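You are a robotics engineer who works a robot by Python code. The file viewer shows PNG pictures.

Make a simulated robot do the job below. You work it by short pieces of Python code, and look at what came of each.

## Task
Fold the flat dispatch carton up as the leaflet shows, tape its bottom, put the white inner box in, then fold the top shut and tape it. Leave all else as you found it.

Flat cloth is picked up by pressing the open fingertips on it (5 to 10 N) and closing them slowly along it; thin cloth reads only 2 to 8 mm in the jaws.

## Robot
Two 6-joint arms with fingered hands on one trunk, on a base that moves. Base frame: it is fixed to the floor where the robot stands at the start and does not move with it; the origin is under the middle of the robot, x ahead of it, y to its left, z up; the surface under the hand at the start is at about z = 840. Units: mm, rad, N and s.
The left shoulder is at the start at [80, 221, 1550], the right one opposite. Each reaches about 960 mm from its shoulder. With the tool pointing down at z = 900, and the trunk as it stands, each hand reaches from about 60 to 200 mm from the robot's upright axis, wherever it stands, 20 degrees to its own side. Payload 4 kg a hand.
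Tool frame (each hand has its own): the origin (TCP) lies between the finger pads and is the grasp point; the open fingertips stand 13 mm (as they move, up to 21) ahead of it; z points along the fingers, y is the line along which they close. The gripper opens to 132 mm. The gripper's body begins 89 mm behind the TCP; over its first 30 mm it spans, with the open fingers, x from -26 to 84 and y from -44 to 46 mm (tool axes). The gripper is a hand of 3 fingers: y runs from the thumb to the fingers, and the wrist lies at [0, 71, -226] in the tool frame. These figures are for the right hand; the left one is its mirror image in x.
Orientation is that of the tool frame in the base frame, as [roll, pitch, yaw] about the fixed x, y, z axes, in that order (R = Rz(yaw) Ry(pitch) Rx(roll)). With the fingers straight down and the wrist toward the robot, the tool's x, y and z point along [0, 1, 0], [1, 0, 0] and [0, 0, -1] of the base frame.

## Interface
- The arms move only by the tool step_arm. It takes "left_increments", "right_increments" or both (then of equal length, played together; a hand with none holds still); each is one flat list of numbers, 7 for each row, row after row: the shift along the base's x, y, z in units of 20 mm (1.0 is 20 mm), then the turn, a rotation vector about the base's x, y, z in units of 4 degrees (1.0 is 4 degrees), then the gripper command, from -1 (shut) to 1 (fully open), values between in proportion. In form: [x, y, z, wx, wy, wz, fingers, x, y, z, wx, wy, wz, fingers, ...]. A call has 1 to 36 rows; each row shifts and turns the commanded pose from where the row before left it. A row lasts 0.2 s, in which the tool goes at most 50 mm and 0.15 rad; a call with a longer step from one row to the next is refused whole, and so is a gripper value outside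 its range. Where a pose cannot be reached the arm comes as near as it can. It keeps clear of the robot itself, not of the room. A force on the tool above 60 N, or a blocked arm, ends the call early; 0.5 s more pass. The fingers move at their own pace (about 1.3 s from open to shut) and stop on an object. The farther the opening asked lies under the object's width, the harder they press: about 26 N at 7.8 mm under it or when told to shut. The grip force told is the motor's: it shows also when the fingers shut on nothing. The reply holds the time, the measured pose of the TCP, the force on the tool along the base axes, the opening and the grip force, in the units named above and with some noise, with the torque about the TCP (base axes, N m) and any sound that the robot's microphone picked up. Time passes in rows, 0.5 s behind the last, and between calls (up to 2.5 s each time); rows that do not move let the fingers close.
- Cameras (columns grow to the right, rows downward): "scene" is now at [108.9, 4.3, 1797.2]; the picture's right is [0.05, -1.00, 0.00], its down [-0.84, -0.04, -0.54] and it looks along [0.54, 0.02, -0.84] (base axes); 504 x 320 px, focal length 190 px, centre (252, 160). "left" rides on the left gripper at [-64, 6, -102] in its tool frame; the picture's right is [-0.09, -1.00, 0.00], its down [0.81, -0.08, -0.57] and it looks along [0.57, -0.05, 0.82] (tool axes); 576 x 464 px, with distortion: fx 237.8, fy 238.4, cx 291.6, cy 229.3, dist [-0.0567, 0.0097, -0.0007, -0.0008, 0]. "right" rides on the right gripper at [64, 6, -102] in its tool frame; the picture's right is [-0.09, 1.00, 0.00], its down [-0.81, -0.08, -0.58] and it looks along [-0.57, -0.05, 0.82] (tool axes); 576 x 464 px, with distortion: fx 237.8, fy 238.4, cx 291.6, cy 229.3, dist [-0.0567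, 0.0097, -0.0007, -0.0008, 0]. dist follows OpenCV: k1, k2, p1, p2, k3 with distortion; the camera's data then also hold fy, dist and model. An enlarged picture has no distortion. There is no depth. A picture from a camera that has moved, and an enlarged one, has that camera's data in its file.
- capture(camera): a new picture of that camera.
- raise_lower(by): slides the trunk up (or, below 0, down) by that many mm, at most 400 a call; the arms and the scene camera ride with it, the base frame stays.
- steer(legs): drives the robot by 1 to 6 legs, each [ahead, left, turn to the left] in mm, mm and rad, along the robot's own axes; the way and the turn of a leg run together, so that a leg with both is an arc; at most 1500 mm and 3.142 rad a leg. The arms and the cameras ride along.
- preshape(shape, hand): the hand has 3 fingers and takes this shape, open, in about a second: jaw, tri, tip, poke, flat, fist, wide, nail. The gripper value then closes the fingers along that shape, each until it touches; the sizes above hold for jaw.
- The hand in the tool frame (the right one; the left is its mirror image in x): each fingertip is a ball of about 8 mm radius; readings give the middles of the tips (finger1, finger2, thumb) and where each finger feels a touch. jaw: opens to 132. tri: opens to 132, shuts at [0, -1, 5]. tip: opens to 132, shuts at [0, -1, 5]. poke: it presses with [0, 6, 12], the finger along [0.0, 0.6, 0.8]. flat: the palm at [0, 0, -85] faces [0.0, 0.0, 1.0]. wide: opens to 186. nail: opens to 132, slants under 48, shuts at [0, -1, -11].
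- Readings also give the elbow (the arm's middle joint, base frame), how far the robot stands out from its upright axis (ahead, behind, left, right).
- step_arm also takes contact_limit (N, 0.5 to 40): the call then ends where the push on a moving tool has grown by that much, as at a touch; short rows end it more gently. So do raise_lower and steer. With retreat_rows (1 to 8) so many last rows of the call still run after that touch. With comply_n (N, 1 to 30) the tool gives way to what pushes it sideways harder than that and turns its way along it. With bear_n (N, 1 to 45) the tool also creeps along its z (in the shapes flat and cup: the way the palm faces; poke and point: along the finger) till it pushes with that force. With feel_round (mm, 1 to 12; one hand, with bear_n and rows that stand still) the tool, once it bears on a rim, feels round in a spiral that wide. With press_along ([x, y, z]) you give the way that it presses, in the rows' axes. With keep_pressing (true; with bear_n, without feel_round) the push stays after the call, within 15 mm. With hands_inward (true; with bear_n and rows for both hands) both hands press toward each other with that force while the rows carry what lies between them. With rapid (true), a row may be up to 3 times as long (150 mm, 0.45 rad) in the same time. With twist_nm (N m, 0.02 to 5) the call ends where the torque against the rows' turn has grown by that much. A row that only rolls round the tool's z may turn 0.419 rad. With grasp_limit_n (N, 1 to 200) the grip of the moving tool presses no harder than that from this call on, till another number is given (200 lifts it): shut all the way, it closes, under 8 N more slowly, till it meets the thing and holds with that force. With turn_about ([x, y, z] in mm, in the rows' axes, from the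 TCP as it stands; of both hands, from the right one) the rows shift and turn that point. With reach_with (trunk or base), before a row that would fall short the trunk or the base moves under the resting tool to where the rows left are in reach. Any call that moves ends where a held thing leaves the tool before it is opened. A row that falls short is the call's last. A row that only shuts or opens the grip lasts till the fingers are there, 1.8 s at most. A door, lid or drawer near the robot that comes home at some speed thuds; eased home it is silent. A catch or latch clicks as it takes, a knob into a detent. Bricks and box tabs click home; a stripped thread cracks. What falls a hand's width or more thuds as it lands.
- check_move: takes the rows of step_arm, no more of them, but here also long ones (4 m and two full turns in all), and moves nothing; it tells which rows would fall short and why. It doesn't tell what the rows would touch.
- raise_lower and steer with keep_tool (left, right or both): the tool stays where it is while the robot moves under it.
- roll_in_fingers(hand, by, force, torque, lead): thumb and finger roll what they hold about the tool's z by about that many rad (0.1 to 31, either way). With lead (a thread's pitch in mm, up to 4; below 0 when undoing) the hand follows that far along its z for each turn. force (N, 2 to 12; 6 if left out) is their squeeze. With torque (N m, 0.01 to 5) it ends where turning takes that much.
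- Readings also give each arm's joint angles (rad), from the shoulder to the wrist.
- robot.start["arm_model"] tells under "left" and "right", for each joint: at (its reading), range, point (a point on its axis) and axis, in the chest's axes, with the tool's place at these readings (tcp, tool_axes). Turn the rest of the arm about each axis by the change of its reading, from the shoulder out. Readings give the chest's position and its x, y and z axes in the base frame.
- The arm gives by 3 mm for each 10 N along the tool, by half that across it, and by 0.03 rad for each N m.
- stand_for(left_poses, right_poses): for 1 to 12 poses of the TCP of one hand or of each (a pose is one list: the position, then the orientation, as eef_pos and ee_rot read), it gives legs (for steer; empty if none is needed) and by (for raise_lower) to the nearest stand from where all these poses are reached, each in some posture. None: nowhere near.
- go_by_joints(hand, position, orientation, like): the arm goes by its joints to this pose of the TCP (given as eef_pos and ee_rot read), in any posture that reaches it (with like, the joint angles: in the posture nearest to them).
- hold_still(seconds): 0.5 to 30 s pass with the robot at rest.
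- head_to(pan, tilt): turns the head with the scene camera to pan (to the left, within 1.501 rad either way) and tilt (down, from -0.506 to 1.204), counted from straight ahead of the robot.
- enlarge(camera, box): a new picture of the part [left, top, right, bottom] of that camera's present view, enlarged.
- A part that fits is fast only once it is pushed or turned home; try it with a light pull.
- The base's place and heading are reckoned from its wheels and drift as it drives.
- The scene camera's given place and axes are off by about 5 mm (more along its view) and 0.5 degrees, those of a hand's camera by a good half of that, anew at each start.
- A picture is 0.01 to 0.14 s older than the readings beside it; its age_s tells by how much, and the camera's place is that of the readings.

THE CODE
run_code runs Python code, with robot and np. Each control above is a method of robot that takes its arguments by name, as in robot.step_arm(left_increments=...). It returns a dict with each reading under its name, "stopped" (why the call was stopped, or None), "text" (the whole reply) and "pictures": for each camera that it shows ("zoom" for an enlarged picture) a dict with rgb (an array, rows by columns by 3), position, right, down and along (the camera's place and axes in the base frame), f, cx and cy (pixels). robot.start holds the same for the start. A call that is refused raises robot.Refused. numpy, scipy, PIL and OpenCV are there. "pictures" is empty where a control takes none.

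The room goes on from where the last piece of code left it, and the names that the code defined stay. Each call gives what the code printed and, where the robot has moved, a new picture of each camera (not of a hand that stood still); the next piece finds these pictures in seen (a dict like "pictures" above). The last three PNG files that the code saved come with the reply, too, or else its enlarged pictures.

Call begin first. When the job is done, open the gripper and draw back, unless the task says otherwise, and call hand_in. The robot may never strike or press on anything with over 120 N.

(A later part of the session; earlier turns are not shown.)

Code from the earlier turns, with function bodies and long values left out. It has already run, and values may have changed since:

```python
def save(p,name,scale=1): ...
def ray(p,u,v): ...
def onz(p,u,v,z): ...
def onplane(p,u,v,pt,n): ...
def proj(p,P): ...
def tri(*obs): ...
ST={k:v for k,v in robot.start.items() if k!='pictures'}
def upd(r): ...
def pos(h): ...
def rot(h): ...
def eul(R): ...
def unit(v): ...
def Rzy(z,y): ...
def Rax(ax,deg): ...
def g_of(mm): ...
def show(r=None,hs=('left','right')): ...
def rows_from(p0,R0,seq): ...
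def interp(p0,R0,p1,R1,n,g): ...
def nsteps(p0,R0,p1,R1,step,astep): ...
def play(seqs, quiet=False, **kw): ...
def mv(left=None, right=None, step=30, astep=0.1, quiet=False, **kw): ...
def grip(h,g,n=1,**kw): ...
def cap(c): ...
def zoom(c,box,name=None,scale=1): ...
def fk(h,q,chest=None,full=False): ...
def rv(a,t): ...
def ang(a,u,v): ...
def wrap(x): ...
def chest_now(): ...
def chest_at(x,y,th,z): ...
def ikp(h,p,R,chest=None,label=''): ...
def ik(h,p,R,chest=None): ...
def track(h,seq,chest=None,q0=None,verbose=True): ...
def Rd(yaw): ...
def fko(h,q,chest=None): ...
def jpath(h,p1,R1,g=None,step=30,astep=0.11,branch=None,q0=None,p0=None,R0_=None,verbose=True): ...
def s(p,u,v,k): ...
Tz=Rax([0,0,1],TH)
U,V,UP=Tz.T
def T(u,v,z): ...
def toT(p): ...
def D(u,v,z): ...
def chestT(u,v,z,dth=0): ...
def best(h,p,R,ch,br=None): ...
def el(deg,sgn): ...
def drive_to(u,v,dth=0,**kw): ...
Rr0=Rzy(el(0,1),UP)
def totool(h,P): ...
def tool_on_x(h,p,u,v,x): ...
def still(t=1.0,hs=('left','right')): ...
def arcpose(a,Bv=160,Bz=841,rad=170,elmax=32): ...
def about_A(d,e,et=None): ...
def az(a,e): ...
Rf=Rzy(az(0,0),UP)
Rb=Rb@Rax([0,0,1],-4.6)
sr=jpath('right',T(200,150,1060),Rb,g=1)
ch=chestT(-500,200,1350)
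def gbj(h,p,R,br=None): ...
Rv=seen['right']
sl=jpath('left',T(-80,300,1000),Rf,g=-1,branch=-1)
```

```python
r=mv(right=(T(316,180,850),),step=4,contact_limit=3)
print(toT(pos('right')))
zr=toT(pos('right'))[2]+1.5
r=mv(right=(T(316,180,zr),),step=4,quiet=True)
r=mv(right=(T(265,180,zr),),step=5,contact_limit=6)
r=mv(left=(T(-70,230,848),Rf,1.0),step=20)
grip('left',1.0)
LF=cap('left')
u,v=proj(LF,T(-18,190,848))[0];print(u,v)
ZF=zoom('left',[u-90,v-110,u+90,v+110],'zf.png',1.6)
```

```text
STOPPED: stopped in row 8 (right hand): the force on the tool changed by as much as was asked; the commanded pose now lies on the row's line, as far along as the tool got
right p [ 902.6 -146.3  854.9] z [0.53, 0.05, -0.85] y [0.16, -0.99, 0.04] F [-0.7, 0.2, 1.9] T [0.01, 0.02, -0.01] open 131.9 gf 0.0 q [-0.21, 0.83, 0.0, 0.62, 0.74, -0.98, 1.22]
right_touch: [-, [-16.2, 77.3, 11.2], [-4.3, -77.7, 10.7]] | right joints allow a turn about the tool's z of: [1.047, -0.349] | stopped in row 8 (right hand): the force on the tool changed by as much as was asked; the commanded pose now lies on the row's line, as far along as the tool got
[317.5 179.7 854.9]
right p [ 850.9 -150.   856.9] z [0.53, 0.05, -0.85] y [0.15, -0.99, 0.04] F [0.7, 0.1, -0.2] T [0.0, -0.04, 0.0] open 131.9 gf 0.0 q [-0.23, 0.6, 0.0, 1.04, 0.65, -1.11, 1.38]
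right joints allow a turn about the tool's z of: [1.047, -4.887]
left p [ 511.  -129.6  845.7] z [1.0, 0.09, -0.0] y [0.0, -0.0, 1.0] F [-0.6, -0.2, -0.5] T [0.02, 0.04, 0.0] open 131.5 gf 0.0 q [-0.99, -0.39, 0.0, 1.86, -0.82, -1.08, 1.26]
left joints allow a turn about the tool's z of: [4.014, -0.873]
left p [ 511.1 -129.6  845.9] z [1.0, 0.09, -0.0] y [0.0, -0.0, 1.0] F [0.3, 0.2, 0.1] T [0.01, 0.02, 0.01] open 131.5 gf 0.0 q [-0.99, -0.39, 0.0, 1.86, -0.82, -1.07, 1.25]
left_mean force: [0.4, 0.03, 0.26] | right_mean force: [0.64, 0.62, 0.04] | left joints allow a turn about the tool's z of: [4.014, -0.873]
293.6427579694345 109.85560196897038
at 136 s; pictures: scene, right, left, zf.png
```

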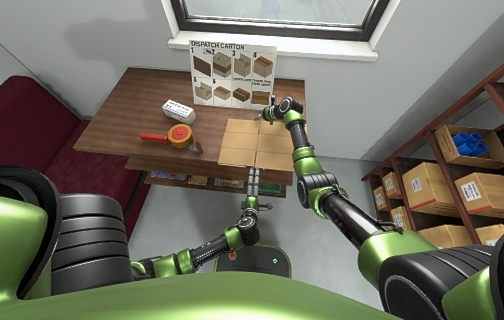

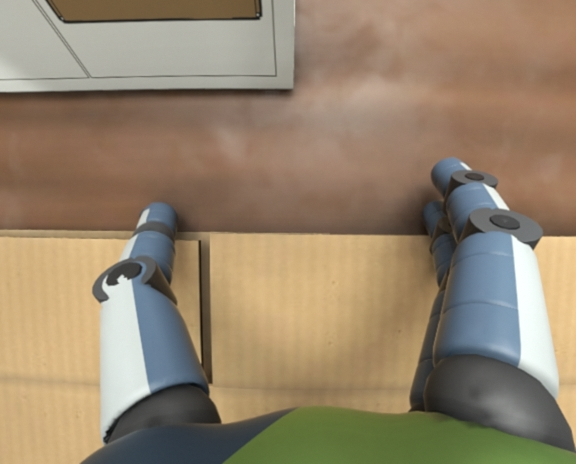

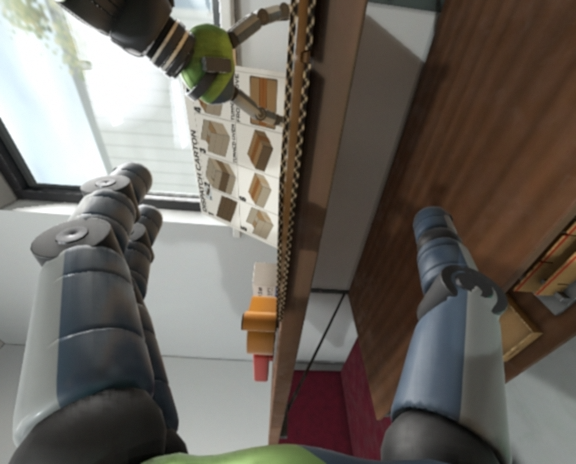

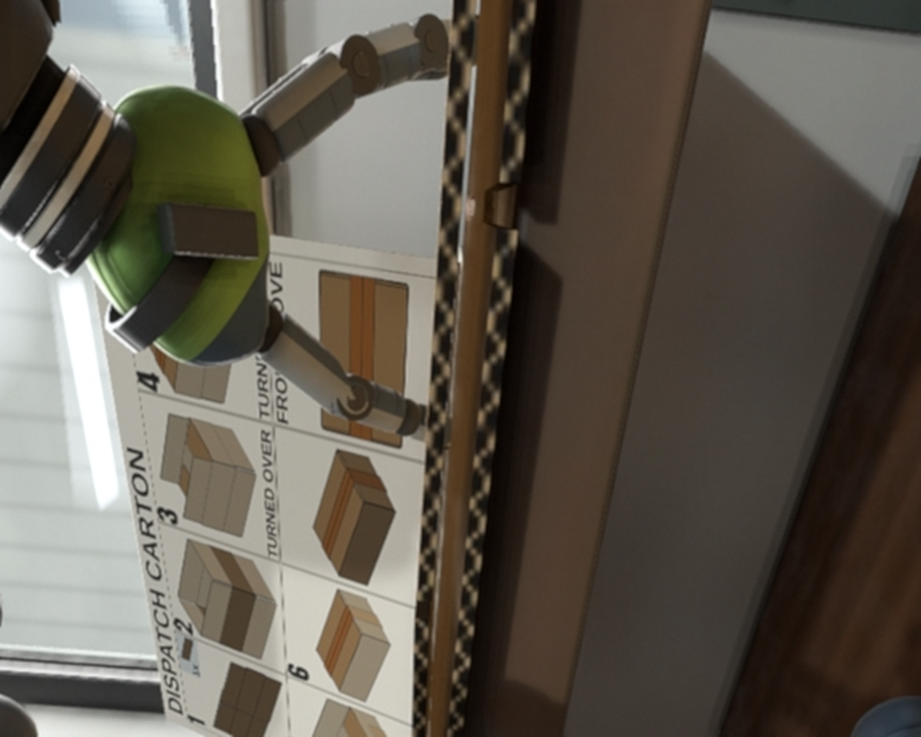

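```python
Rv=seen['right']
print('far edge',toT(onz(Rv,300,234,853)),toT(onz(Rv,205,235,853)))
for n,uv in dict(top=(437,300),topin=(460,300),botin=(487,300),bot=(510,300),slotB=(503,205),tabletop=(540,300)).items():
    print(n,toT(onplane(ZF,uv[0]/1.6,uv[1]/1.6,T(-18,0,0),U)))
r=mv(left=(T(-45,192,847),Rf,-1.0),step=10)
grip('left',-1.0,n=2);print(ST['left_fingertips'])
r=mv(left=(T(-33,192,847),),step=4)
z=zoom('left',[230,130,370,270],'zf.png',1.4)
```

```text
far edge [258.6 177.3 853. ] [258.5 227.4 853. ]
top [-18.  177.2 853.5]
topin [-18.  176.8 849.5]
botin [-18.  176.4 844.9]
bot [-18.  176.1 840.9]
slotB [-18.  163.1 843.8]
tabletop [-18.  175.6 835.7]
left p [ 541.5 -166.   848. ] z [1.0, 0.08, -0.0] y [0.0, -0.0, 1.0] F [-0.4, -0.6, 0.3] T [0.0, 0.03, -0.01] open 97.0 gf 0.0 q [-0.98, -0.27, 0.0, 1.78, -0.8, -1.09, 1.22]
left joints allow a turn about the tool's z of: [4.189, -1.047]
left p [ 541.4 -165.9  848. ] z [1.0, 0.08, -0.0] y [0.0, 0.0, 1.0] F [-1.4, -0.3, 0.0] T [-0.03, 0.02, 0.0] open 69.3 gf 0.0 q [-0.98, -0.27, 0.0, 1.78, -0.8, -1.09, 1.22]
left_mean force: [-0.35, 0.06, 0.26] | right_mean force: [0.25, 0.12, -0.1] | left joints allow a turn about the tool's z of: [4.189, -1.047]
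[[-12.4, 39.1, 5.3], [12.9, 41.1, 5.2], [0.3, -45.0, 5.0]]
left p [ 554.1 -163.9  846. ] z [1.0, 0.08, -0.0] y [0.0, -0.0, 1.0] F [0.6, 0.2, -0.2] T [-0.04, 0.02, 0.01] open 29.7 gf 0.0 q [-0.94, -0.26, 0.0, 1.76, -0.79, -1.06, 1.18]
left joints allow a turn about the tool's z of: [4.014, -1.047]
at 140 s; pictures: scene, left, zf.png
```

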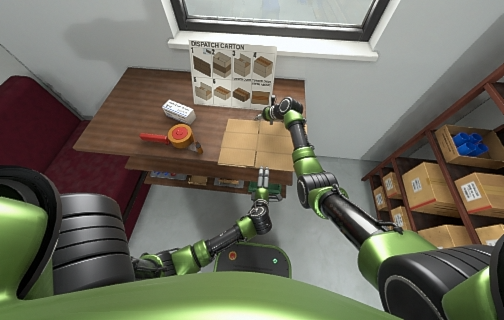

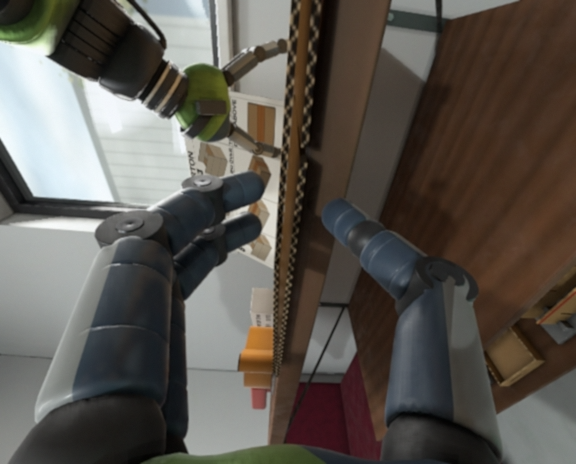

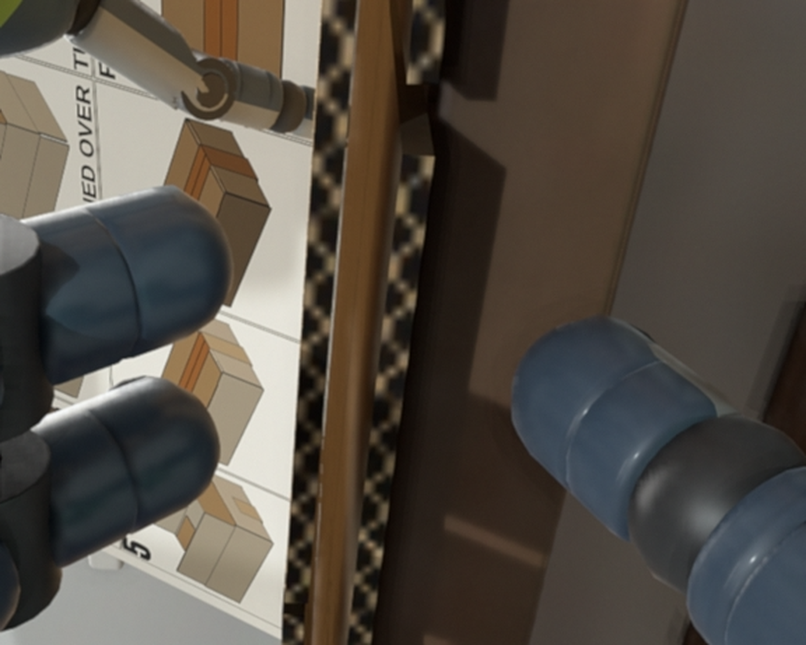

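```python
still(1.0);print(ST['left_fingertips'])
r=mv(left=(T(-27,194,845),),step=2)
r=mv(left=(T(-8,194,845),),step=1.5,contact_limit=6)
still()
z=zoom('left',[230,130,370,270],'zf.png',1.4)
```

```text
mean F (table axes) {'left': [-0.44, 0.96, 5.26], 'right': [0.52, 0.03, 0.4]} {'left': [-30.7, 191.7, 850.8], 'right': [265.5, 180.2, 857.3]}
[[-11.4, 4.1, 3.8], [11.7, 4.0, 5.0], [-0.2, 3.0, -2.4]]
left p [ 553.5 -164.4  849.3] z [1.0, 0.08, 0.02] y [-0.02, 0.0, 1.0] F [-5.7, -2.6, 15.8] T [-0.01, -0.2, -0.04] open 0.0 gf 25.9 q [-0.94, -0.26, 0.0, 1.76, -0.81, -1.04, 1.2]
left_touch: [[-10.4, 4.0, 8.4], [7.6, 3.2, 8.5], -] | right_touch: [-, [-18.3, 72.1, -4.2], [-8.1, -72.3, -3.6]] | left joints allow a turn about the tool's z of: [3.84, -1.047]
STOPPED: stopped in row 4 (left hand): the force on the tool changed by as much as was asked; the commanded pose now lies on the row's line, as far along as the tool got
left p [ 555.7 -164.5  849.7] z [1.0, 0.08, 0.02] y [-0.02, 0.0, 1.0] F [-0.4, -0.7, 6.1] T [0.02, -0.08, 0.01] open 0.0 gf 26.2 q [-0.94, -0.26, 0.0, 1.76, -0.82, -1.03, 1.2]
right_touch: [-, [-18.9, 71.4, -4.2], [-8.3, -74.0, -1.8]] | left joints allow a turn about the tool's z of: [3.84, -1.047] | stopped in row 4 (left hand): the force on the tool changed by as much as was asked; the commanded pose now lies on the row's line, as far along as the tool got
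mean F (table axes) {'left': [-0.71, 0.09, 5.74], 'right': [0.99, -0.29, 0.62]} {'left': [-29.7, 191.8, 849.8], 'right': [265.7, 180.1, 857.6]}
at 145 s; pictures: scene, left, zf.png
```

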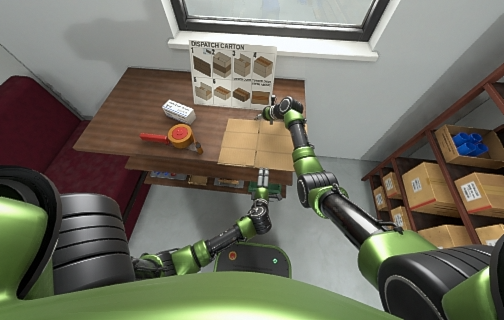

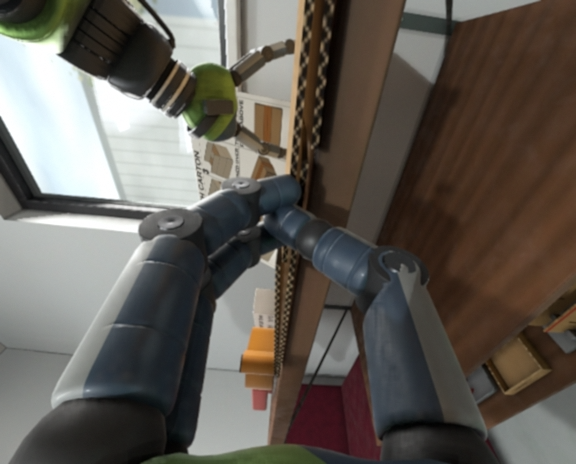

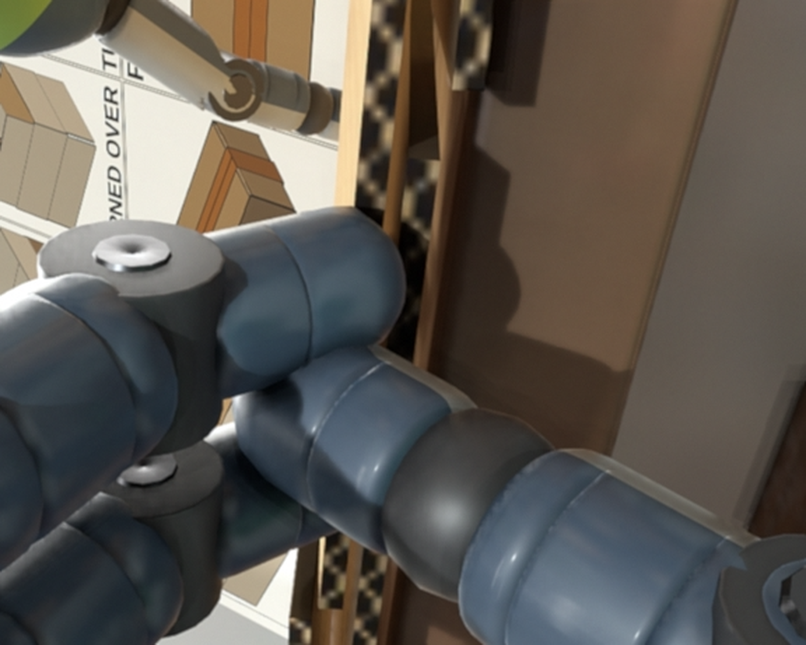

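```python
S=cap('scene');u,v=proj(S,pos('left'))[0]
z=zoom('scene',[u-20,v-16,u+20,v+10],'zs.png',1.8)
LB=cap('left')
r=mv(left=(pos('left')-U*25,),step=3)
still();print(ST['left_fingertips'])
z=zoom('left',[230,130,370,270],'zf.png',1.4)
S=cap('scene');u,v=proj(S,pos('left'))[0]
z=zoom('scene',[u-20,v-16,u+20,v+10],'zs2.png',1.8)
```

```text
left p [ 529.6 -165.1  849. ] z [1.0, 0.08, 0.02] y [-0.02, 0.0, 1.0] F [0.4, -0.6, 0.6] T [-0.03, 0.01, -0.01] open 0.0 gf 25.9 q [-1.01, -0.3, 0.0, 1.79, -0.84, -1.09, 1.26]
left joints allow a turn about the tool's z of: [4.887, -1.047]
mean F (table axes) {'left': [-0.05, -0.13, -0.01], 'right': [-0.0, -0.24, -0.09]} {'left': [-55.7, 193.6, 848.9], 'right': [265.8, 180.1, 857.2]}
[[-12.2, 2.3, 3.6], [11.7, 2.2, 3.5], [-0.4, 4.1, -0.4]]
at 148 s; pictures: scene, left, zs.png, zf.png, zs2.png
```

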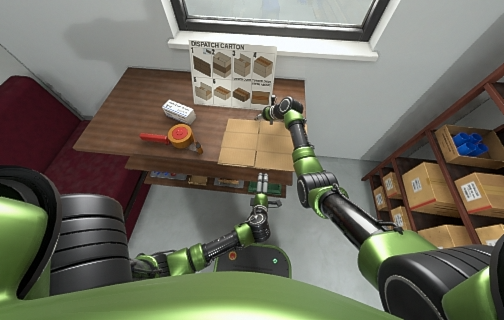

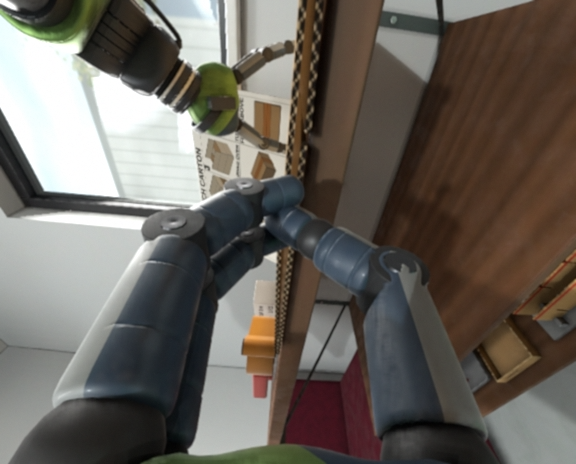

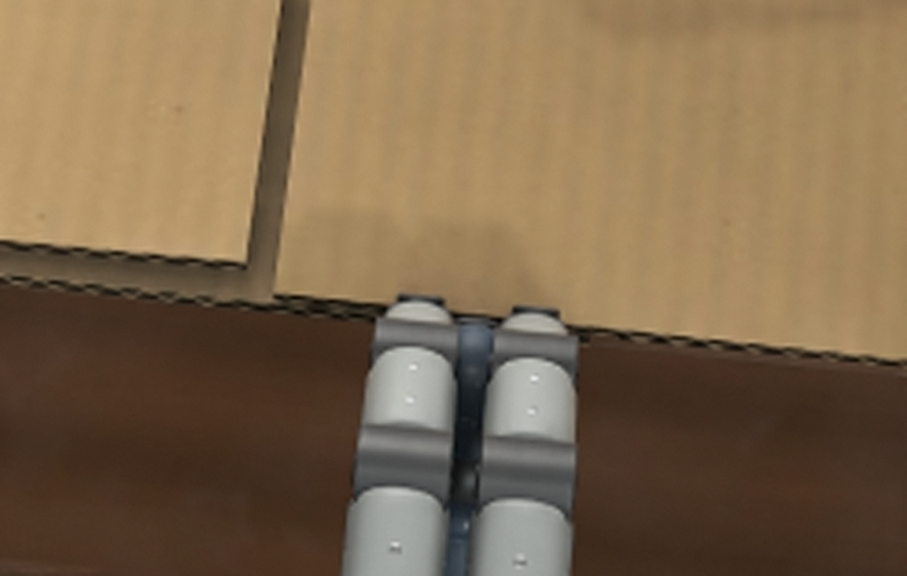

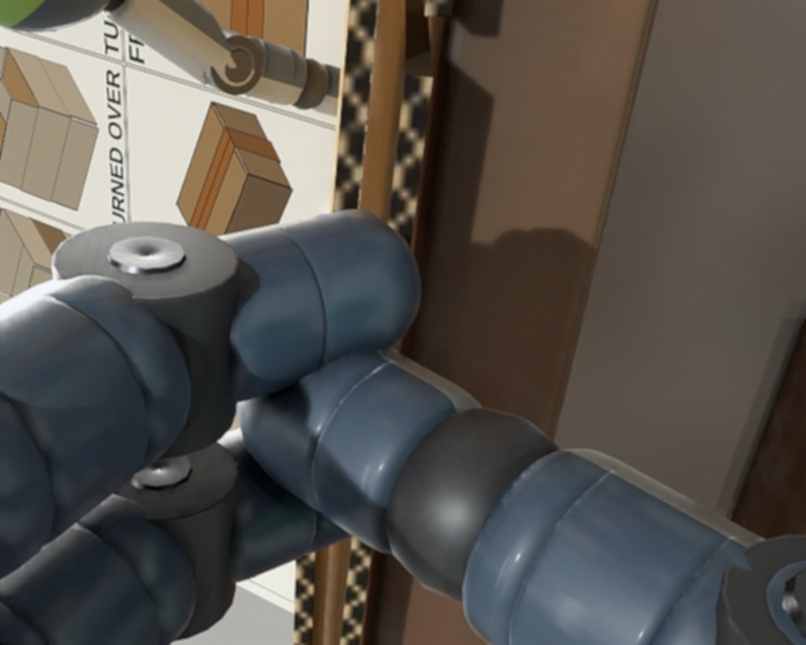

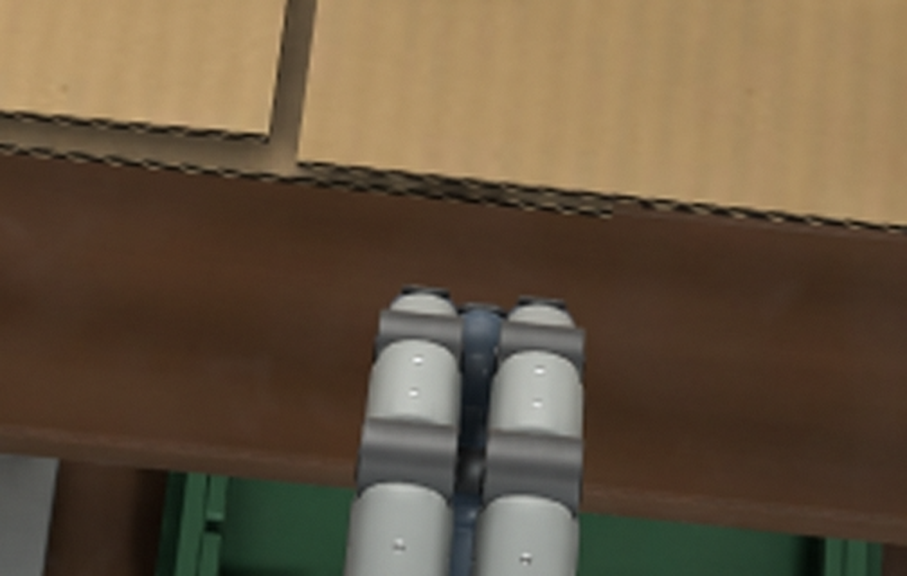

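```python
r=mv(left=(T(-100,200,870),None,1.0),right=(T(272,180,890),),step=12,quiet=True)
r=mv(right=(T(110,190,885),),step=20,quiet=True)
r=mv(right=(T(110,190,855),),step=3,contact_limit=5)
still()
p=toT(pos('right'))
r=mv(right=(T(p[0]-16,p[1]-40,p[2]-0.5),),step=5,contact_limit=10)
still()
z=zoom('scene',[200,100,350,195],'zb.png',1.8)
```

```text
STOPPED: stopped in row 9 (right hand): the force on the tool changed by as much as was asked; the commanded pose now lies on the row's line, as far along as the tool got
right p [ 695.  -153.3  868. ] z [0.52, 0.05, -0.85] y [0.16, -0.99, 0.04] F [-0.3, -0.4, 1.5] T [-0.04, -0.04, 0.0] open 131.2 gf 0.1 q [-0.33, 0.18, 0.0, 1.72, 0.54, -1.27, 1.61]
right_touch: [-, [-16.0, 78.2, 10.9], [-4.4, -74.6, 10.7]] | right joints allow a turn about the tool's z of: [1.047, -1.396] | stopped in row 9 (right hand): the force on the tool changed by as much as was asked; the commanded pose now lies on the row's line, as far along as the tool got
mean F (table axes) {'left': [-0.26, -0.23, 0.08], 'right': [-0.12, 0.22, 1.93]} {'left': [-98.6, 200.8, 870.6], 'right': [110.0, 190.7, 868.2]}
right p [ 680.4 -194.8  869. ] z [0.53, 0.05, -0.85] y [0.16, -0.99, 0.04] F [-0.2, 0.6, 1.7] T [-0.02, 0.01, -0.01] open 131.8 gf 0.0 q [-0.25, 0.11, 0.0, 1.81, 0.59, -1.32, 1.56]
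right_touch: [-, [-14.7, 74.1, 11.9], [-4.0, -75.9, 11.2]] | right joints allow a turn about the tool's z of: [1.047, -1.222]
mean F (table axes) {'left': [0.1, -0.19, 0.04], 'right': [-0.0, 0.33, 1.26]} {'left': [-98.6, 200.7, 870.7], 'right': [91.9, 150.7, 869.0]}
at 159 s; pictures: scene, right, left, zb.png
```

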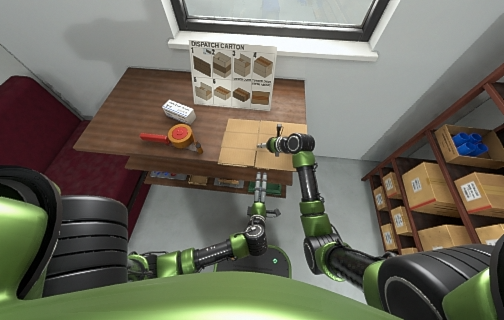

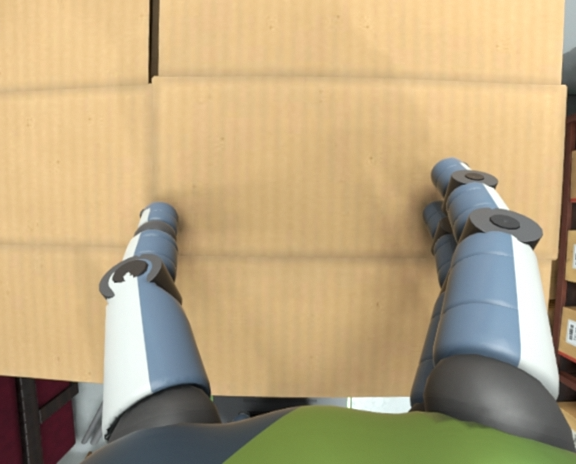

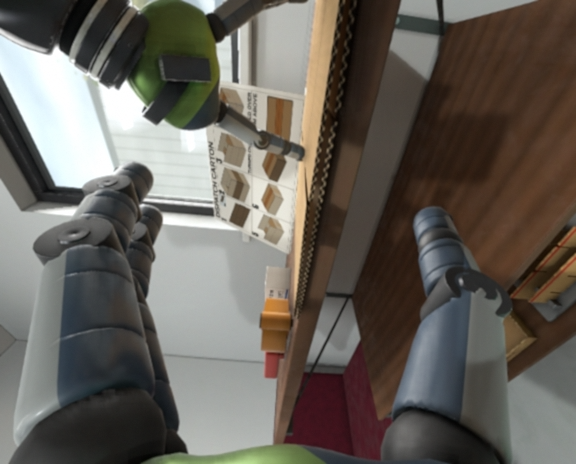

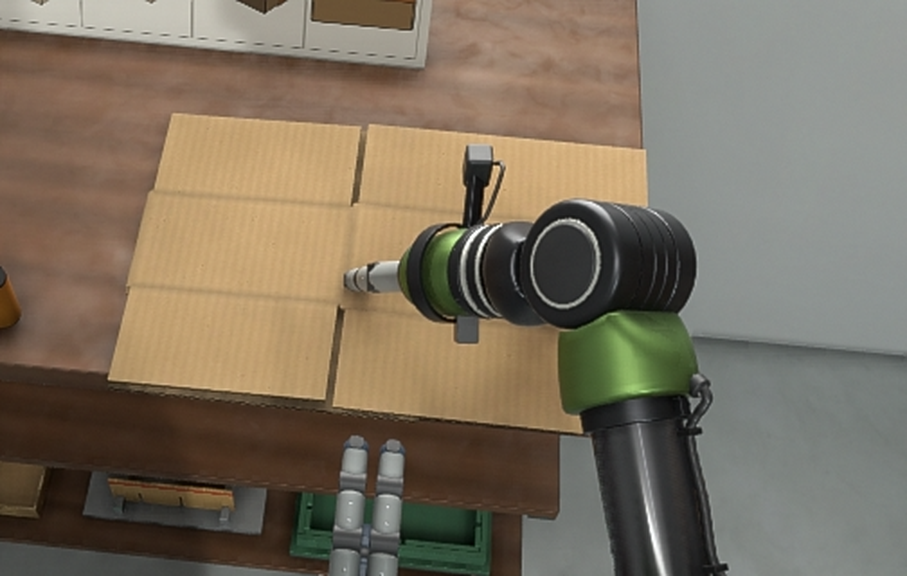

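```python
Rb2=Rb@Rax([0,0,1],-7)
print((Rb2@np.array([0,-75,4]))@Tz,(Rb2@np.array([-12,74,5]))@Tz)
Rb2=Rax(U,-7)@Rb
th=(Rb2@np.array([0,-75,4]))@Tz; print(th,(Rb2@np.array([-12,74,5]))@Tz)
def thumb_at(u,v,z,R,tip=(0,-75,4)): return T(u,v,z)-R@np.array(tip,float)
r=mv(right=(T(95,150,895),),step=12,quiet=True)
track('right',interp(pos('right'),rot('right'),thumb_at(122,420,880,Rb2),Rb2,10,1))
r=mv(right=(thumb_at(122,420,885,Rb2),Rb2),step=25,quiet=True)
r=mv(right=(thumb_at(122,420,849.5,Rb2),),step=5,contact_limit=3)
r=mv(right=(thumb_at(122,362,850,Rb2),),step=5,contact_limit=5)
r=mv(right=(thumb_at(122,372,890,Rb2),),step=10,quiet=True)
r=mv(right=(T(275,140,890),Rb),step=25,quiet=True)
Rv=cap('right')
```

```text
[-10.7  73.5 -11.4] [  5.3 -74.9  -2.6]
[ -3.   73.4 -15.6] [ -2.5 -75.1   1.7]
right min margin 0.64 at 0/10 [-0.29, 0.16, 0.0, 1.82, 0.54, -1.37, 1.63] jump 0.06 end [-0.64, 0.47, 0.0, 1.41, 0.25, -1.2, 1.89]
right p [695.1   3.2 864.3] z [0.54, -0.06, -0.84] y [0.15, -0.98, 0.16] F [0.5, 0.6, 1.7] T [0.08, -0.01, -0.03] open 132.0 gf 0.2 q [-0.64, 0.44, 0.0, 1.35, 0.26, -1.11, 1.87]
right_touch: [-, -, [-5.4, -82.8, 9.6]] | right joints allow a turn about the tool's z of: [0.873, -5.236]
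right p [700.9 -55.  866. ] z [0.54, -0.06, -0.84] y [0.15, -0.97, 0.17] F [-0.7, 0.1, 0.3] T [0.0, 0.02, 0.0] open 132.0 gf 0.0 q [-0.55, 0.36, 0.0, 1.48, 0.31, -1.18, 1.79]
right_touch: [-, -, [-3.3, -67.3, 6.9]] | right joints allow a turn about the tool's z of: [0.873, -5.061]
at 171 s; pictures: scene, right
```

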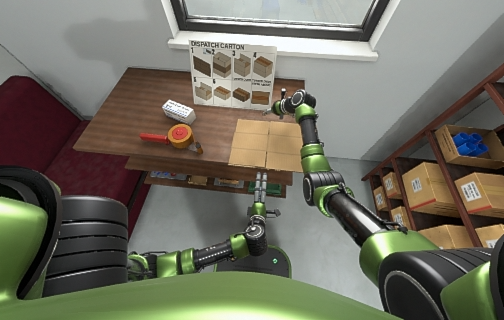

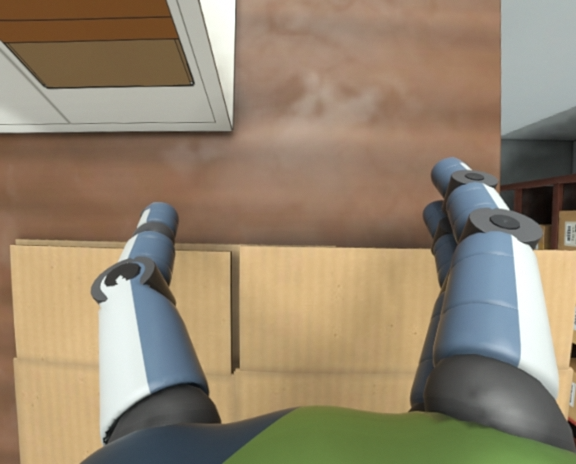

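```python
print('far',toT(onz(Rv,240,246,854)),toT(onz(Rv,574,251,854)),toT(onz(Rv,11,245,848)))
r=mv(right=(T(275,140,857),),step=8,contact_limit=4,quiet=True)
r=mv(right=(T(250,140,857),),step=5,contact_limit=5,quiet=True)
r=mv(right=(T(258,140,890),),step=10,quiet=True)
r=mv(right=(T(100,135,890),),step=25,quiet=True)
Rv=cap('right');save(Rv,'rv.png',1.4)
Rt=Rzy(az(35,0),V)
print(Rt.T@UP)
tp=thumb_at(-70,100,830,Rt);print(toT(tp))
for u,v,zz in ((-70,100,830),(-15,100,865),(-15,150,860),(35,160,852)): ikp('left',thumb_at(u,v,zz,Rt),Rt)
sl=jpath('left',thumb_at(-90,100,830,Rt),Rt,g=1,branch=-1)
print(np.array([np.r_[toT(x[0]),toT(x[0]+x[1]@np.array([0,-75,4])),toT(x[0]+x[1]@np.array([0,75,4]))] for x in sl])[::2])
```

```text
far [259.2 173.5 854. ] [253.  -54.8 854. ] [259.6 343.  848. ]
[-1.  0.  0.]
[-116.3  159.1  830. ]
 left [(0.54, [-1.33, -0.02, 0.0, 1.27, 1.47, 1.26, 0.34]), (0.2, [-1.33, -0.02, 0.0, 1.27, -1.67, -1.26, -2.8])]
 left [(0.69, [-1.18, -0.01, 0.0, 1.37, 1.47, 1.11, 0.24]), (0.1, [-1.18, -0.01, 0.0, 1.37, -1.68, -1.11, -2.9])]
 left [(0.75, [-1.12, -0.13, 0.0, 1.48, 1.44, 1.05, 0.26]), (0.12, [-1.12, -0.13, 0.0, 1.48, -1.7, -1.05, -2.88])]
 left [(0.9, [-0.97, -0.08, 0.0, 1.4, 1.38, 0.91, 0.32]), (0.18, [-0.97, -0.08, 0.0, 1.4, -1.77, -0.91, -2.83])]
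left n 51 margin 0.19 q1 [-1.38, -0.03, 0.0, 1.28, -1.65, -1.31, -2.81] tcp range [ 438.5 -289.2  720.4] [ 488.3 -172.6  870.2] tips range [ 378.9 -365.2  660.5] [ 518.3 -129.6  954.3]
[[ -98.5  189.7  870.2  -92.1  194.6  795.5  -96.9  184.2  945.1]
 [ -99.2  170.2  867.8  -89.9  185.6  794.9 -100.6  153.4  941. ]
 [-101.6  151.4  863.   -88.5  176.8  793.6 -106.9  123.8  932.7]
 [-105.3  133.9  855.9  -87.8  168.2  791.4 -115.4   96.4  920.2]
 [-110.1  118.   846.5  -87.6  160.2  788.6 -125.6   72.1  903.9]
 [-115.8  104.3  835.3  -87.8  152.8  785.2 -137.    51.6  884.3]
 [-121.9   93.1  822.5  -88.3  146.3  781.4 -149.1   35.4  862. ]
 [-128.1   84.7  808.7  -89.   140.7  777.3 -161.2   23.9  837.8]
 [-134.2   79.2  794.3  -89.8  136.   773.2 -173.    17.5  812.5]
 [-139.8   76.7  779.9  -90.6  132.3  769.2 -183.8   16.2  787. ]
 [-144.8   77.   766.   -91.2  129.6  765.5 -193.3   19.8  762.2]
 [-148.8   80.   753.1  -91.6  127.8  762.3 -201.2   28.1  739. ]
 [-151.8   85.4  741.8  -91.8  126.7  760.  -207.3   40.5  718.2]
 [-153.8   92.8  732.5  -91.7  126.3  758.5 -211.3   56.6  700.6]
 [-154.6  101.9  725.7  -91.4  126.4  758.1 -213.3   75.4  687. ]
 [-154.4  112.   721.5  -90.8  126.7  758.9 -213.3   96.2  677.8]
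 [-153.2  122.7  720.4  -90.1  127.   760.9 -211.5  118.2  673.4]
 [-151.2  133.4  722.3  -89.2  127.2  764.3 -208.3  140.2  674. ]
 [-148.6  143.4  727.3  -88.3  127.   769.  -203.8  161.4  679.7]
 [-145.7  152.4  735.4  -87.4  126.2  774.9 -198.6  180.9  690.4]
 [-142.7  159.7  746.3  -86.7  124.6  782.  -193.   197.9  705.7]
 [-139.9  165.   759.7  -86.4  122.1  790.2 -187.6  211.5  725.1]
 [-137.6  167.8  775.2  -86.4  118.4  799.3 -182.8  221.3  748. ]
 [-136.1  167.9  792.5  -86.9  113.6  809.1 -179.   226.6  773.7]
 [-135.6  165.   810.9  -88.1  107.4  819.4 -176.6  227.2  801.4]
 [-136.3  159.1  830.   -90.   100.   830.  -176.   222.9  830. ]]
at 178 s; pictures: scene, right, rv.png
```

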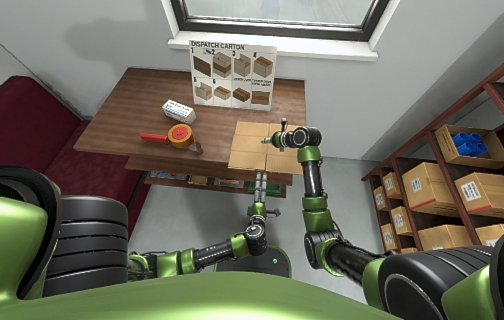

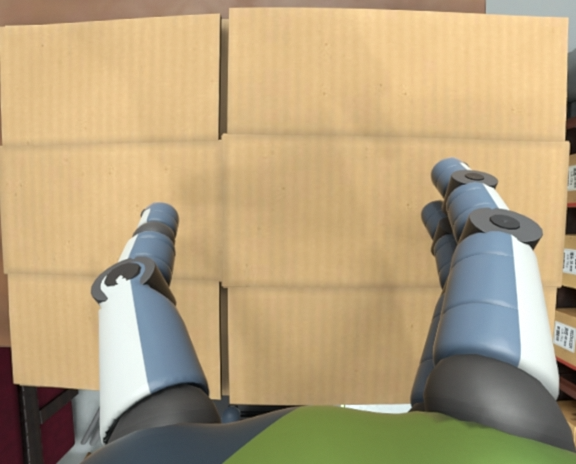

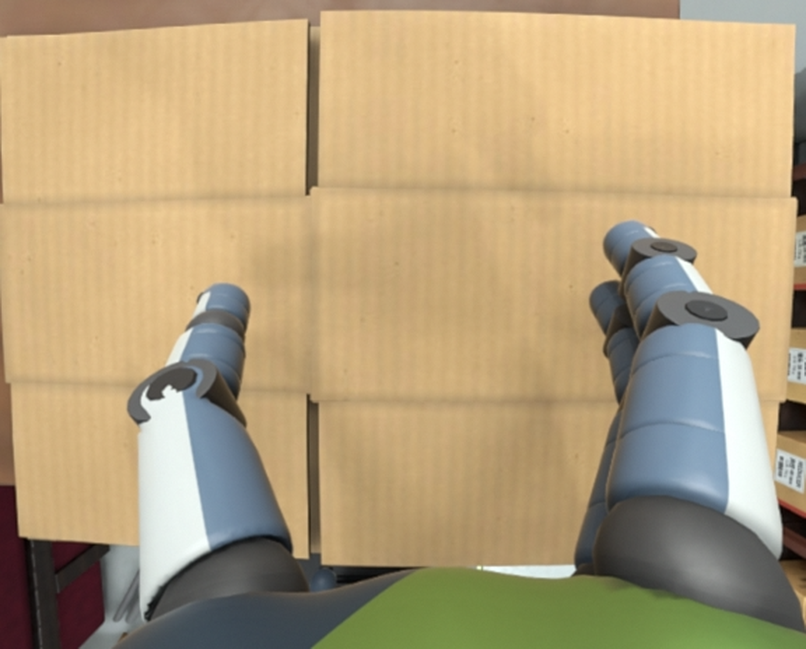

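```python
for n,uv,z in (('Dfar',(229,8),854),('Cfar',(568,17),854),('Afar',(1,26),848),('Dnear',(230,403),854),('Anear',(14,384),848),('C2',(569,141),854),('C1',(561,287),854),('Dc1',(222,285),854),('Dc2',(222,134),854)): print(n,toT(onz(Rv,*uv,z)))
Rtm=Rzy(az(-35,0),-V)
for bu,bv,zc in ((-500,60,1350),(-500,0,1350),(-480,60,1400),(-540,60,1300),(-500,60,1280)):
    ch=chestT(bu,bv,zc);print(bu,bv,zc)
    for nm,R in (('Rt',Rt),('Rtm',Rtm)):
        print(' ',nm,[[(round(m,2),np.round(q[[0,4,5,6]],1).tolist()) for m,q in ik('left',thumb_at(u,v,zz,R),R,ch)][0] for u,v,zz in ((-70,80,830),(35,160,852))])
    print('  right',[round(best('right',p,R,ch,-1)[0],2) for p,R in ((T(100,135,868),Rb),(T(90,-90,860),Rr0),(T(90,110,1005),Rzy(el(10,1),UP)),(T(90,180,990),Rzy(el(20,1),UP)))])
```

```text
Dfar [244.2 175.2 854. ]
Cfar [240.4 -57.6 854. ]
Afar [244.4 343.8 848. ]
Dnear [-28.3 180.1 854. ]
Anear [-23.5 352.8 848. ]
C2 [155.9 -60.2 854. ]
C1 [ 52.6 -59.1 854. ]
Dc1 [ 58.5 182.6 854. ]
Dc2 [159.7 180.5 854. ]
-500 60 1350
  Rt [(0.63, [-1.2, 1.4, 1.2, 0.4]), (0.79, [-0.6, 1.2, 0.6, 0.5])]
  Rtm [(0.66, [-1.2, -1.7, -1.3, 0.4]), (0.76, [-0.5, -1.9, -0.7, 0.5])]
  right [0.83, 0.33, 0.21, 0.21]
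-500 0 1350
  Rt [(0.69, [-1.1, 1.4, 1.1, 0.4]), (0.72, [-0.4, 0.8, 0.4, 0.8])]
  Rtm [(0.64, [-1.1, -1.7, -1.2, 0.4]), (0.61, [-0.3, 0.9, 0.5, -2.4])]
  right [0.9, 0.39, 0.29, 0.29]
-480 60 1400
  Rt [(0.54, [-1.3, 1.4, 1.3, 0.5]), (0.82, [-0.7, 1.0, 0.7, 0.7])]
  Rtm [(0.57, [-1.3, -1.7, -1.4, 0.5]), (0.78, [-0.6, -2.1, -0.8, 0.6])]
  right [0.96, 0.42, 0.29, 0.31]
-540 60 1300
  Rt [(0.78, [-1.1, 1.5, 1.0, 0.2]), (0.8, [-0.5, 1.3, 0.5, 0.3])]
  Rtm [(0.76, [-1.0, -1.7, -1.1, 0.2]), (0.78, [-0.5, -1.8, -0.6, 0.2])]
  right [0.73, 0.29, 0.16, 0.16]
-500 60 1280
  Rt [(0.63, [-1.2, 1.5, 1.2, 0.2]), (0.67, [-0.6, 1.4, 0.6, 0.2])]
  Rtm [(0.67, [-1.2, -1.6, -1.3, 0.2]), (0.65, [-0.5, -1.7, -0.6, 0.2])]
  right [0.66, 0.17, 0.08, 0.07]
at 178 s; pictures: none, as the robot has not moved
```

```python
r=mv(right=(T(100,135,930),),left=(T(-100,200,930),),quiet=True)
r=drive_to(-515,10)
r=mv(left=(T(-110,140,950),),quiet=True)
r=gbj('left',thumb_at(-110,110,940,Rt),Rt,br=1)
r=mv(right=(T(95,135,895),Rb),left=(thumb_at(-70,90,860,Rt),Rt))
Rv=cap('right');LV=cap('left')
```

```text
left p [ 492.6 -347.6  929.9] z [1.0, 0.07, 0.02] y [-0.02, 0.0, 1.0] F [0.6, -1.5, -0.1] T [-0.03, -0.02, 0.0] open 131.1 gf 0.1 q [-1.15, -0.38, 0.0, 2.09, -0.82, -1.33, 1.19]
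right p [ 692.3 -397.5  928.2] z [0.53, 0.05, -0.85] y [0.15, -0.99, 0.04] F [1.0, 0.7, -0.1] T [0.02, 0.01, -0.03] open 130.8 gf 0.0 q [-0.21, 0.16, 0.0, 1.92, 0.59, -1.48, 1.62]
[89.1, -380.7, 0.078]
code43:5: UserWarning: Gimbal lock detected. Setting third angle to zero since it is not possible to uniquely determine all angles.
  r=gbj('left',thumb_at(-110,110,940,Rt),Rt,br=1)
left p [ 431.4 -196.5  939.8] z [0.77, 0.64, -0.0] y [-0.64, 0.77, 0.0] F [0.1, -0.2, -0.5] T [-0.01, -0.02, 0.01] open 131.1 gf 0.1 q [-1.22, -0.61, 0.0, 2.05, 1.51, 1.15, 0.14]
left p [ 471.4 -214.8  859.3] z [0.77, 0.64, -0.0] y [-0.64, 0.77, 0.0] F [0.1, 0.3, 0.7] T [0.0, 0.01, 0.0] open 131.1 gf 0.1 q [-1.07, -0.46, 0.0, 1.73, 1.38, 1.02, 0.35]
right p [ 687.  -212.3  897.1] z [0.53, 0.04, -0.85] y [0.16, -0.99, 0.05] F [0.1, -0.1, 0.1] T [0.04, -0.01, -0.02] open 130.8 gf 0.1 q [-0.57, 0.34, 0.0, 1.59, 0.38, -1.19, 1.84]
left joints allow a turn about the tool's z of: [2.269, -1.571] | right joints allow a turn about the tool's z of: [0.873, -1.571]
at 188 s; pictures: scene, right, left
```

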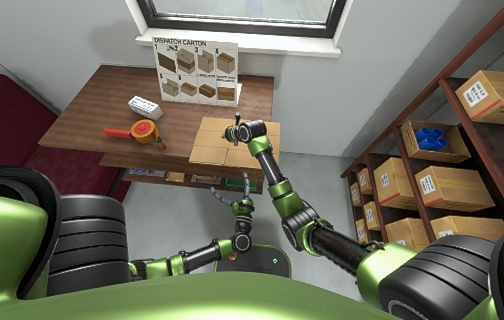

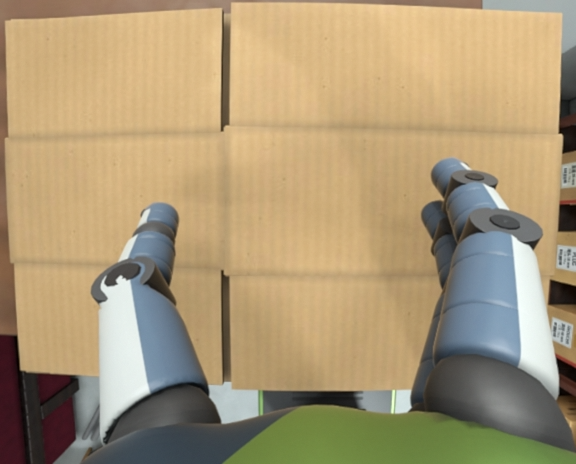

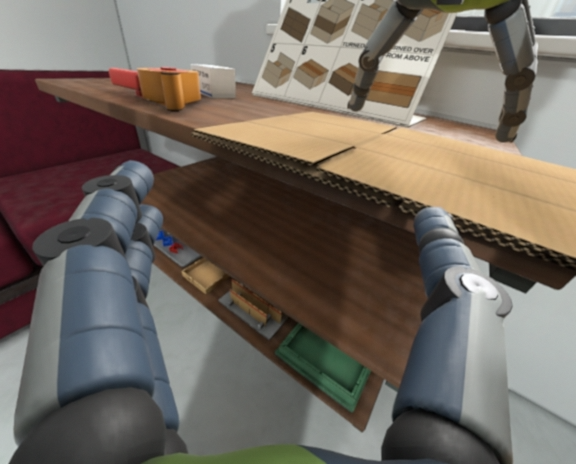

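```python
print('Dn',toT(onz(Rv,231,389,854)),toT(onz(Rv,400,390,854)),'edge',toT(onz(Rv,3,335,840)),'end',toT(onz(Rv,483,3,840)),'C',toT(onz(Rv,562,135,854)))
ZL=zoom('left',[290,140,450,230],'zl.png',1.5)
r=mv(right=(T(92,135,860),),step=4,contact_limit=6)
r=mv(right=(pos('right')-UP*1.2,),step=2,quiet=True)
r=mv(left=(thumb_at(-55,85,827,Rt),),step=10,quiet=True)
r=mv(left=(thumb_at(-15,85,827,Rt),),step=4,contact_limit=3)
still()
```

```text
Dn [-26.6 177.9 854. ] [-29.2  53.3 854. ] edge [  3.8 372.2 840. ] end [259.1 -14.3 840. ] C [155.8 -62.3 854. ]
STOPPED: stopped in row 10 (right hand): the force on the tool changed by as much as was asked; the commanded pose now lies on the row's line, as far along as the tool got
right p [ 681.1 -209.7  867.7] z [0.53, 0.04, -0.85] y [0.16, -0.99, 0.05] F [0.2, 0.9, 1.7] T [-0.01, 0.01, 0.0] open 131.9 gf 0.0 q [-0.59, 0.31, 0.0, 1.54, 0.39, -1.12, 1.82]
right_touch: [-, [-16.0, 77.0, 11.3], [-4.0, -75.4, 11.4]] | right joints allow a turn about the tool's z of: [0.873, -5.236] | stopped in row 10 (right hand): the force on the tool changed by as much as was asked; the commanded pose now lies on the row's line, as far along as the tool got
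left p [ 529.  -213.4  825.8] z [0.77, 0.64, -0.0] y [-0.64, 0.77, 0.0] F [-0.1, 0.0, 0.3] T [0.01, -0.02, 0.04] open 131.1 gf 0.1 q [-0.84, -0.33, 0.0, 1.54, 1.22, 0.83, 0.5]
right_touch: [-, [-17.0, 79.4, 11.1], [-3.4, -75.6, 10.8]] | left joints allow a turn about the tool's z of: [2.618, -1.745]
mean F (table axes) {'left': [0.05, -0.07, -0.01], 'right': [0.13, 0.1, 3.91]} {'left': [-60.4, 145.2, 825.8], 'right': [90.9, 135.7, 867.5]}
at 197 s; pictures: scene, right, left, zl.png
```

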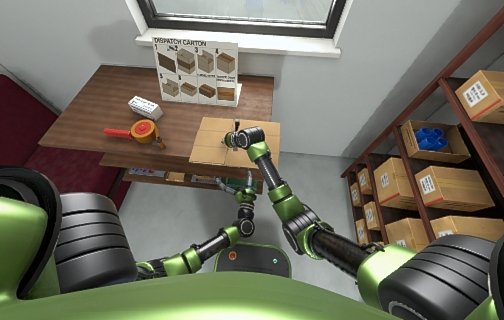

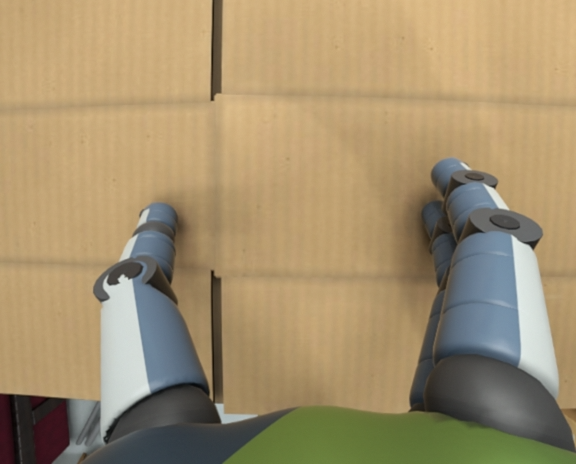

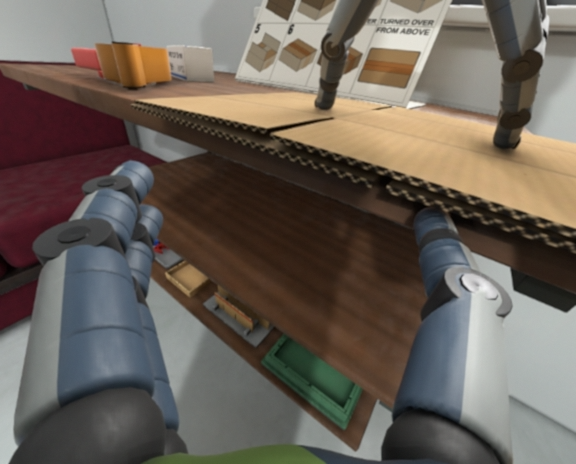

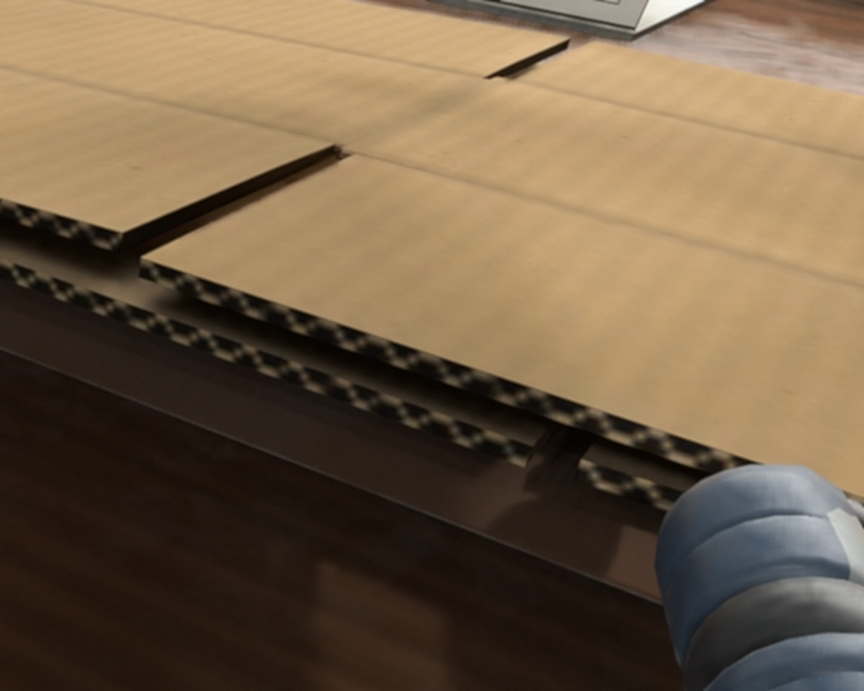

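```python
r=mv(right=(pos('right')-UP*1.2,),step=2,quiet=True)
r=mv(left=(thumb_at(-12,85,845,Rt),),step=3,contact_limit=8)
still()
r=mv(left=(thumb_at(-8,85,856,Rt),),step=3,contact_limit=8)
still()
ZL=zoom('left',[290,120,500,260],'zl.png',1.5)
```

```text
left p [ 530.3 -215.1  843. ] z [0.77, 0.64, -0.0] y [-0.64, 0.77, 0.01] F [-3.2, 0.9, -3.6] T [0.26, 0.24, -0.15] open 131.9 gf 0.0 q [-0.84, -0.35, 0.0, 1.61, 1.27, 0.8, 0.42]
left_touch: [-, -, [-5.0, -77.3, 6.0]] | right_touch: [-, [-16.3, 80.1, 11.0], [-5.5, -79.3, 10.8]] | left joints allow a turn about the tool's z of: [2.443, -1.92]
mean F (table axes) {'left': [-2.77, 0.76, -4.62], 'right': [0.17, -0.18, 7.01]} {'left': [-58.9, 143.4, 844.3], 'right': [91.3, 135.8, 868.2]}
left p [ 533.3 -214.6  854.3] z [0.77, 0.64, -0.0] y [-0.63, 0.77, 0.02] F [-4.5, -0.6, -7.0] T [0.43, 0.38, -0.27] open 131.9 gf 0.2 q [-0.82, -0.36, 0.0, 1.65, 1.29, 0.77, 0.38]
left_touch: [-, -, [-6.4, -78.9, 6.7]] | right_touch: [-, [-15.4, 81.3, 10.6], [-5.1, -81.1, 10.3]] | left joints allow a turn about the tool's z of: [2.443, -1.92]
mean F (table axes) {'left': [-4.77, 0.04, -6.99], 'right': [3.19, -1.0, 11.3]} {'left': [-56.0, 143.8, 854.4], 'right': [92.4, 136.2, 869.5]}
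at 202 s; pictures: scene, right, left, zl.png
```

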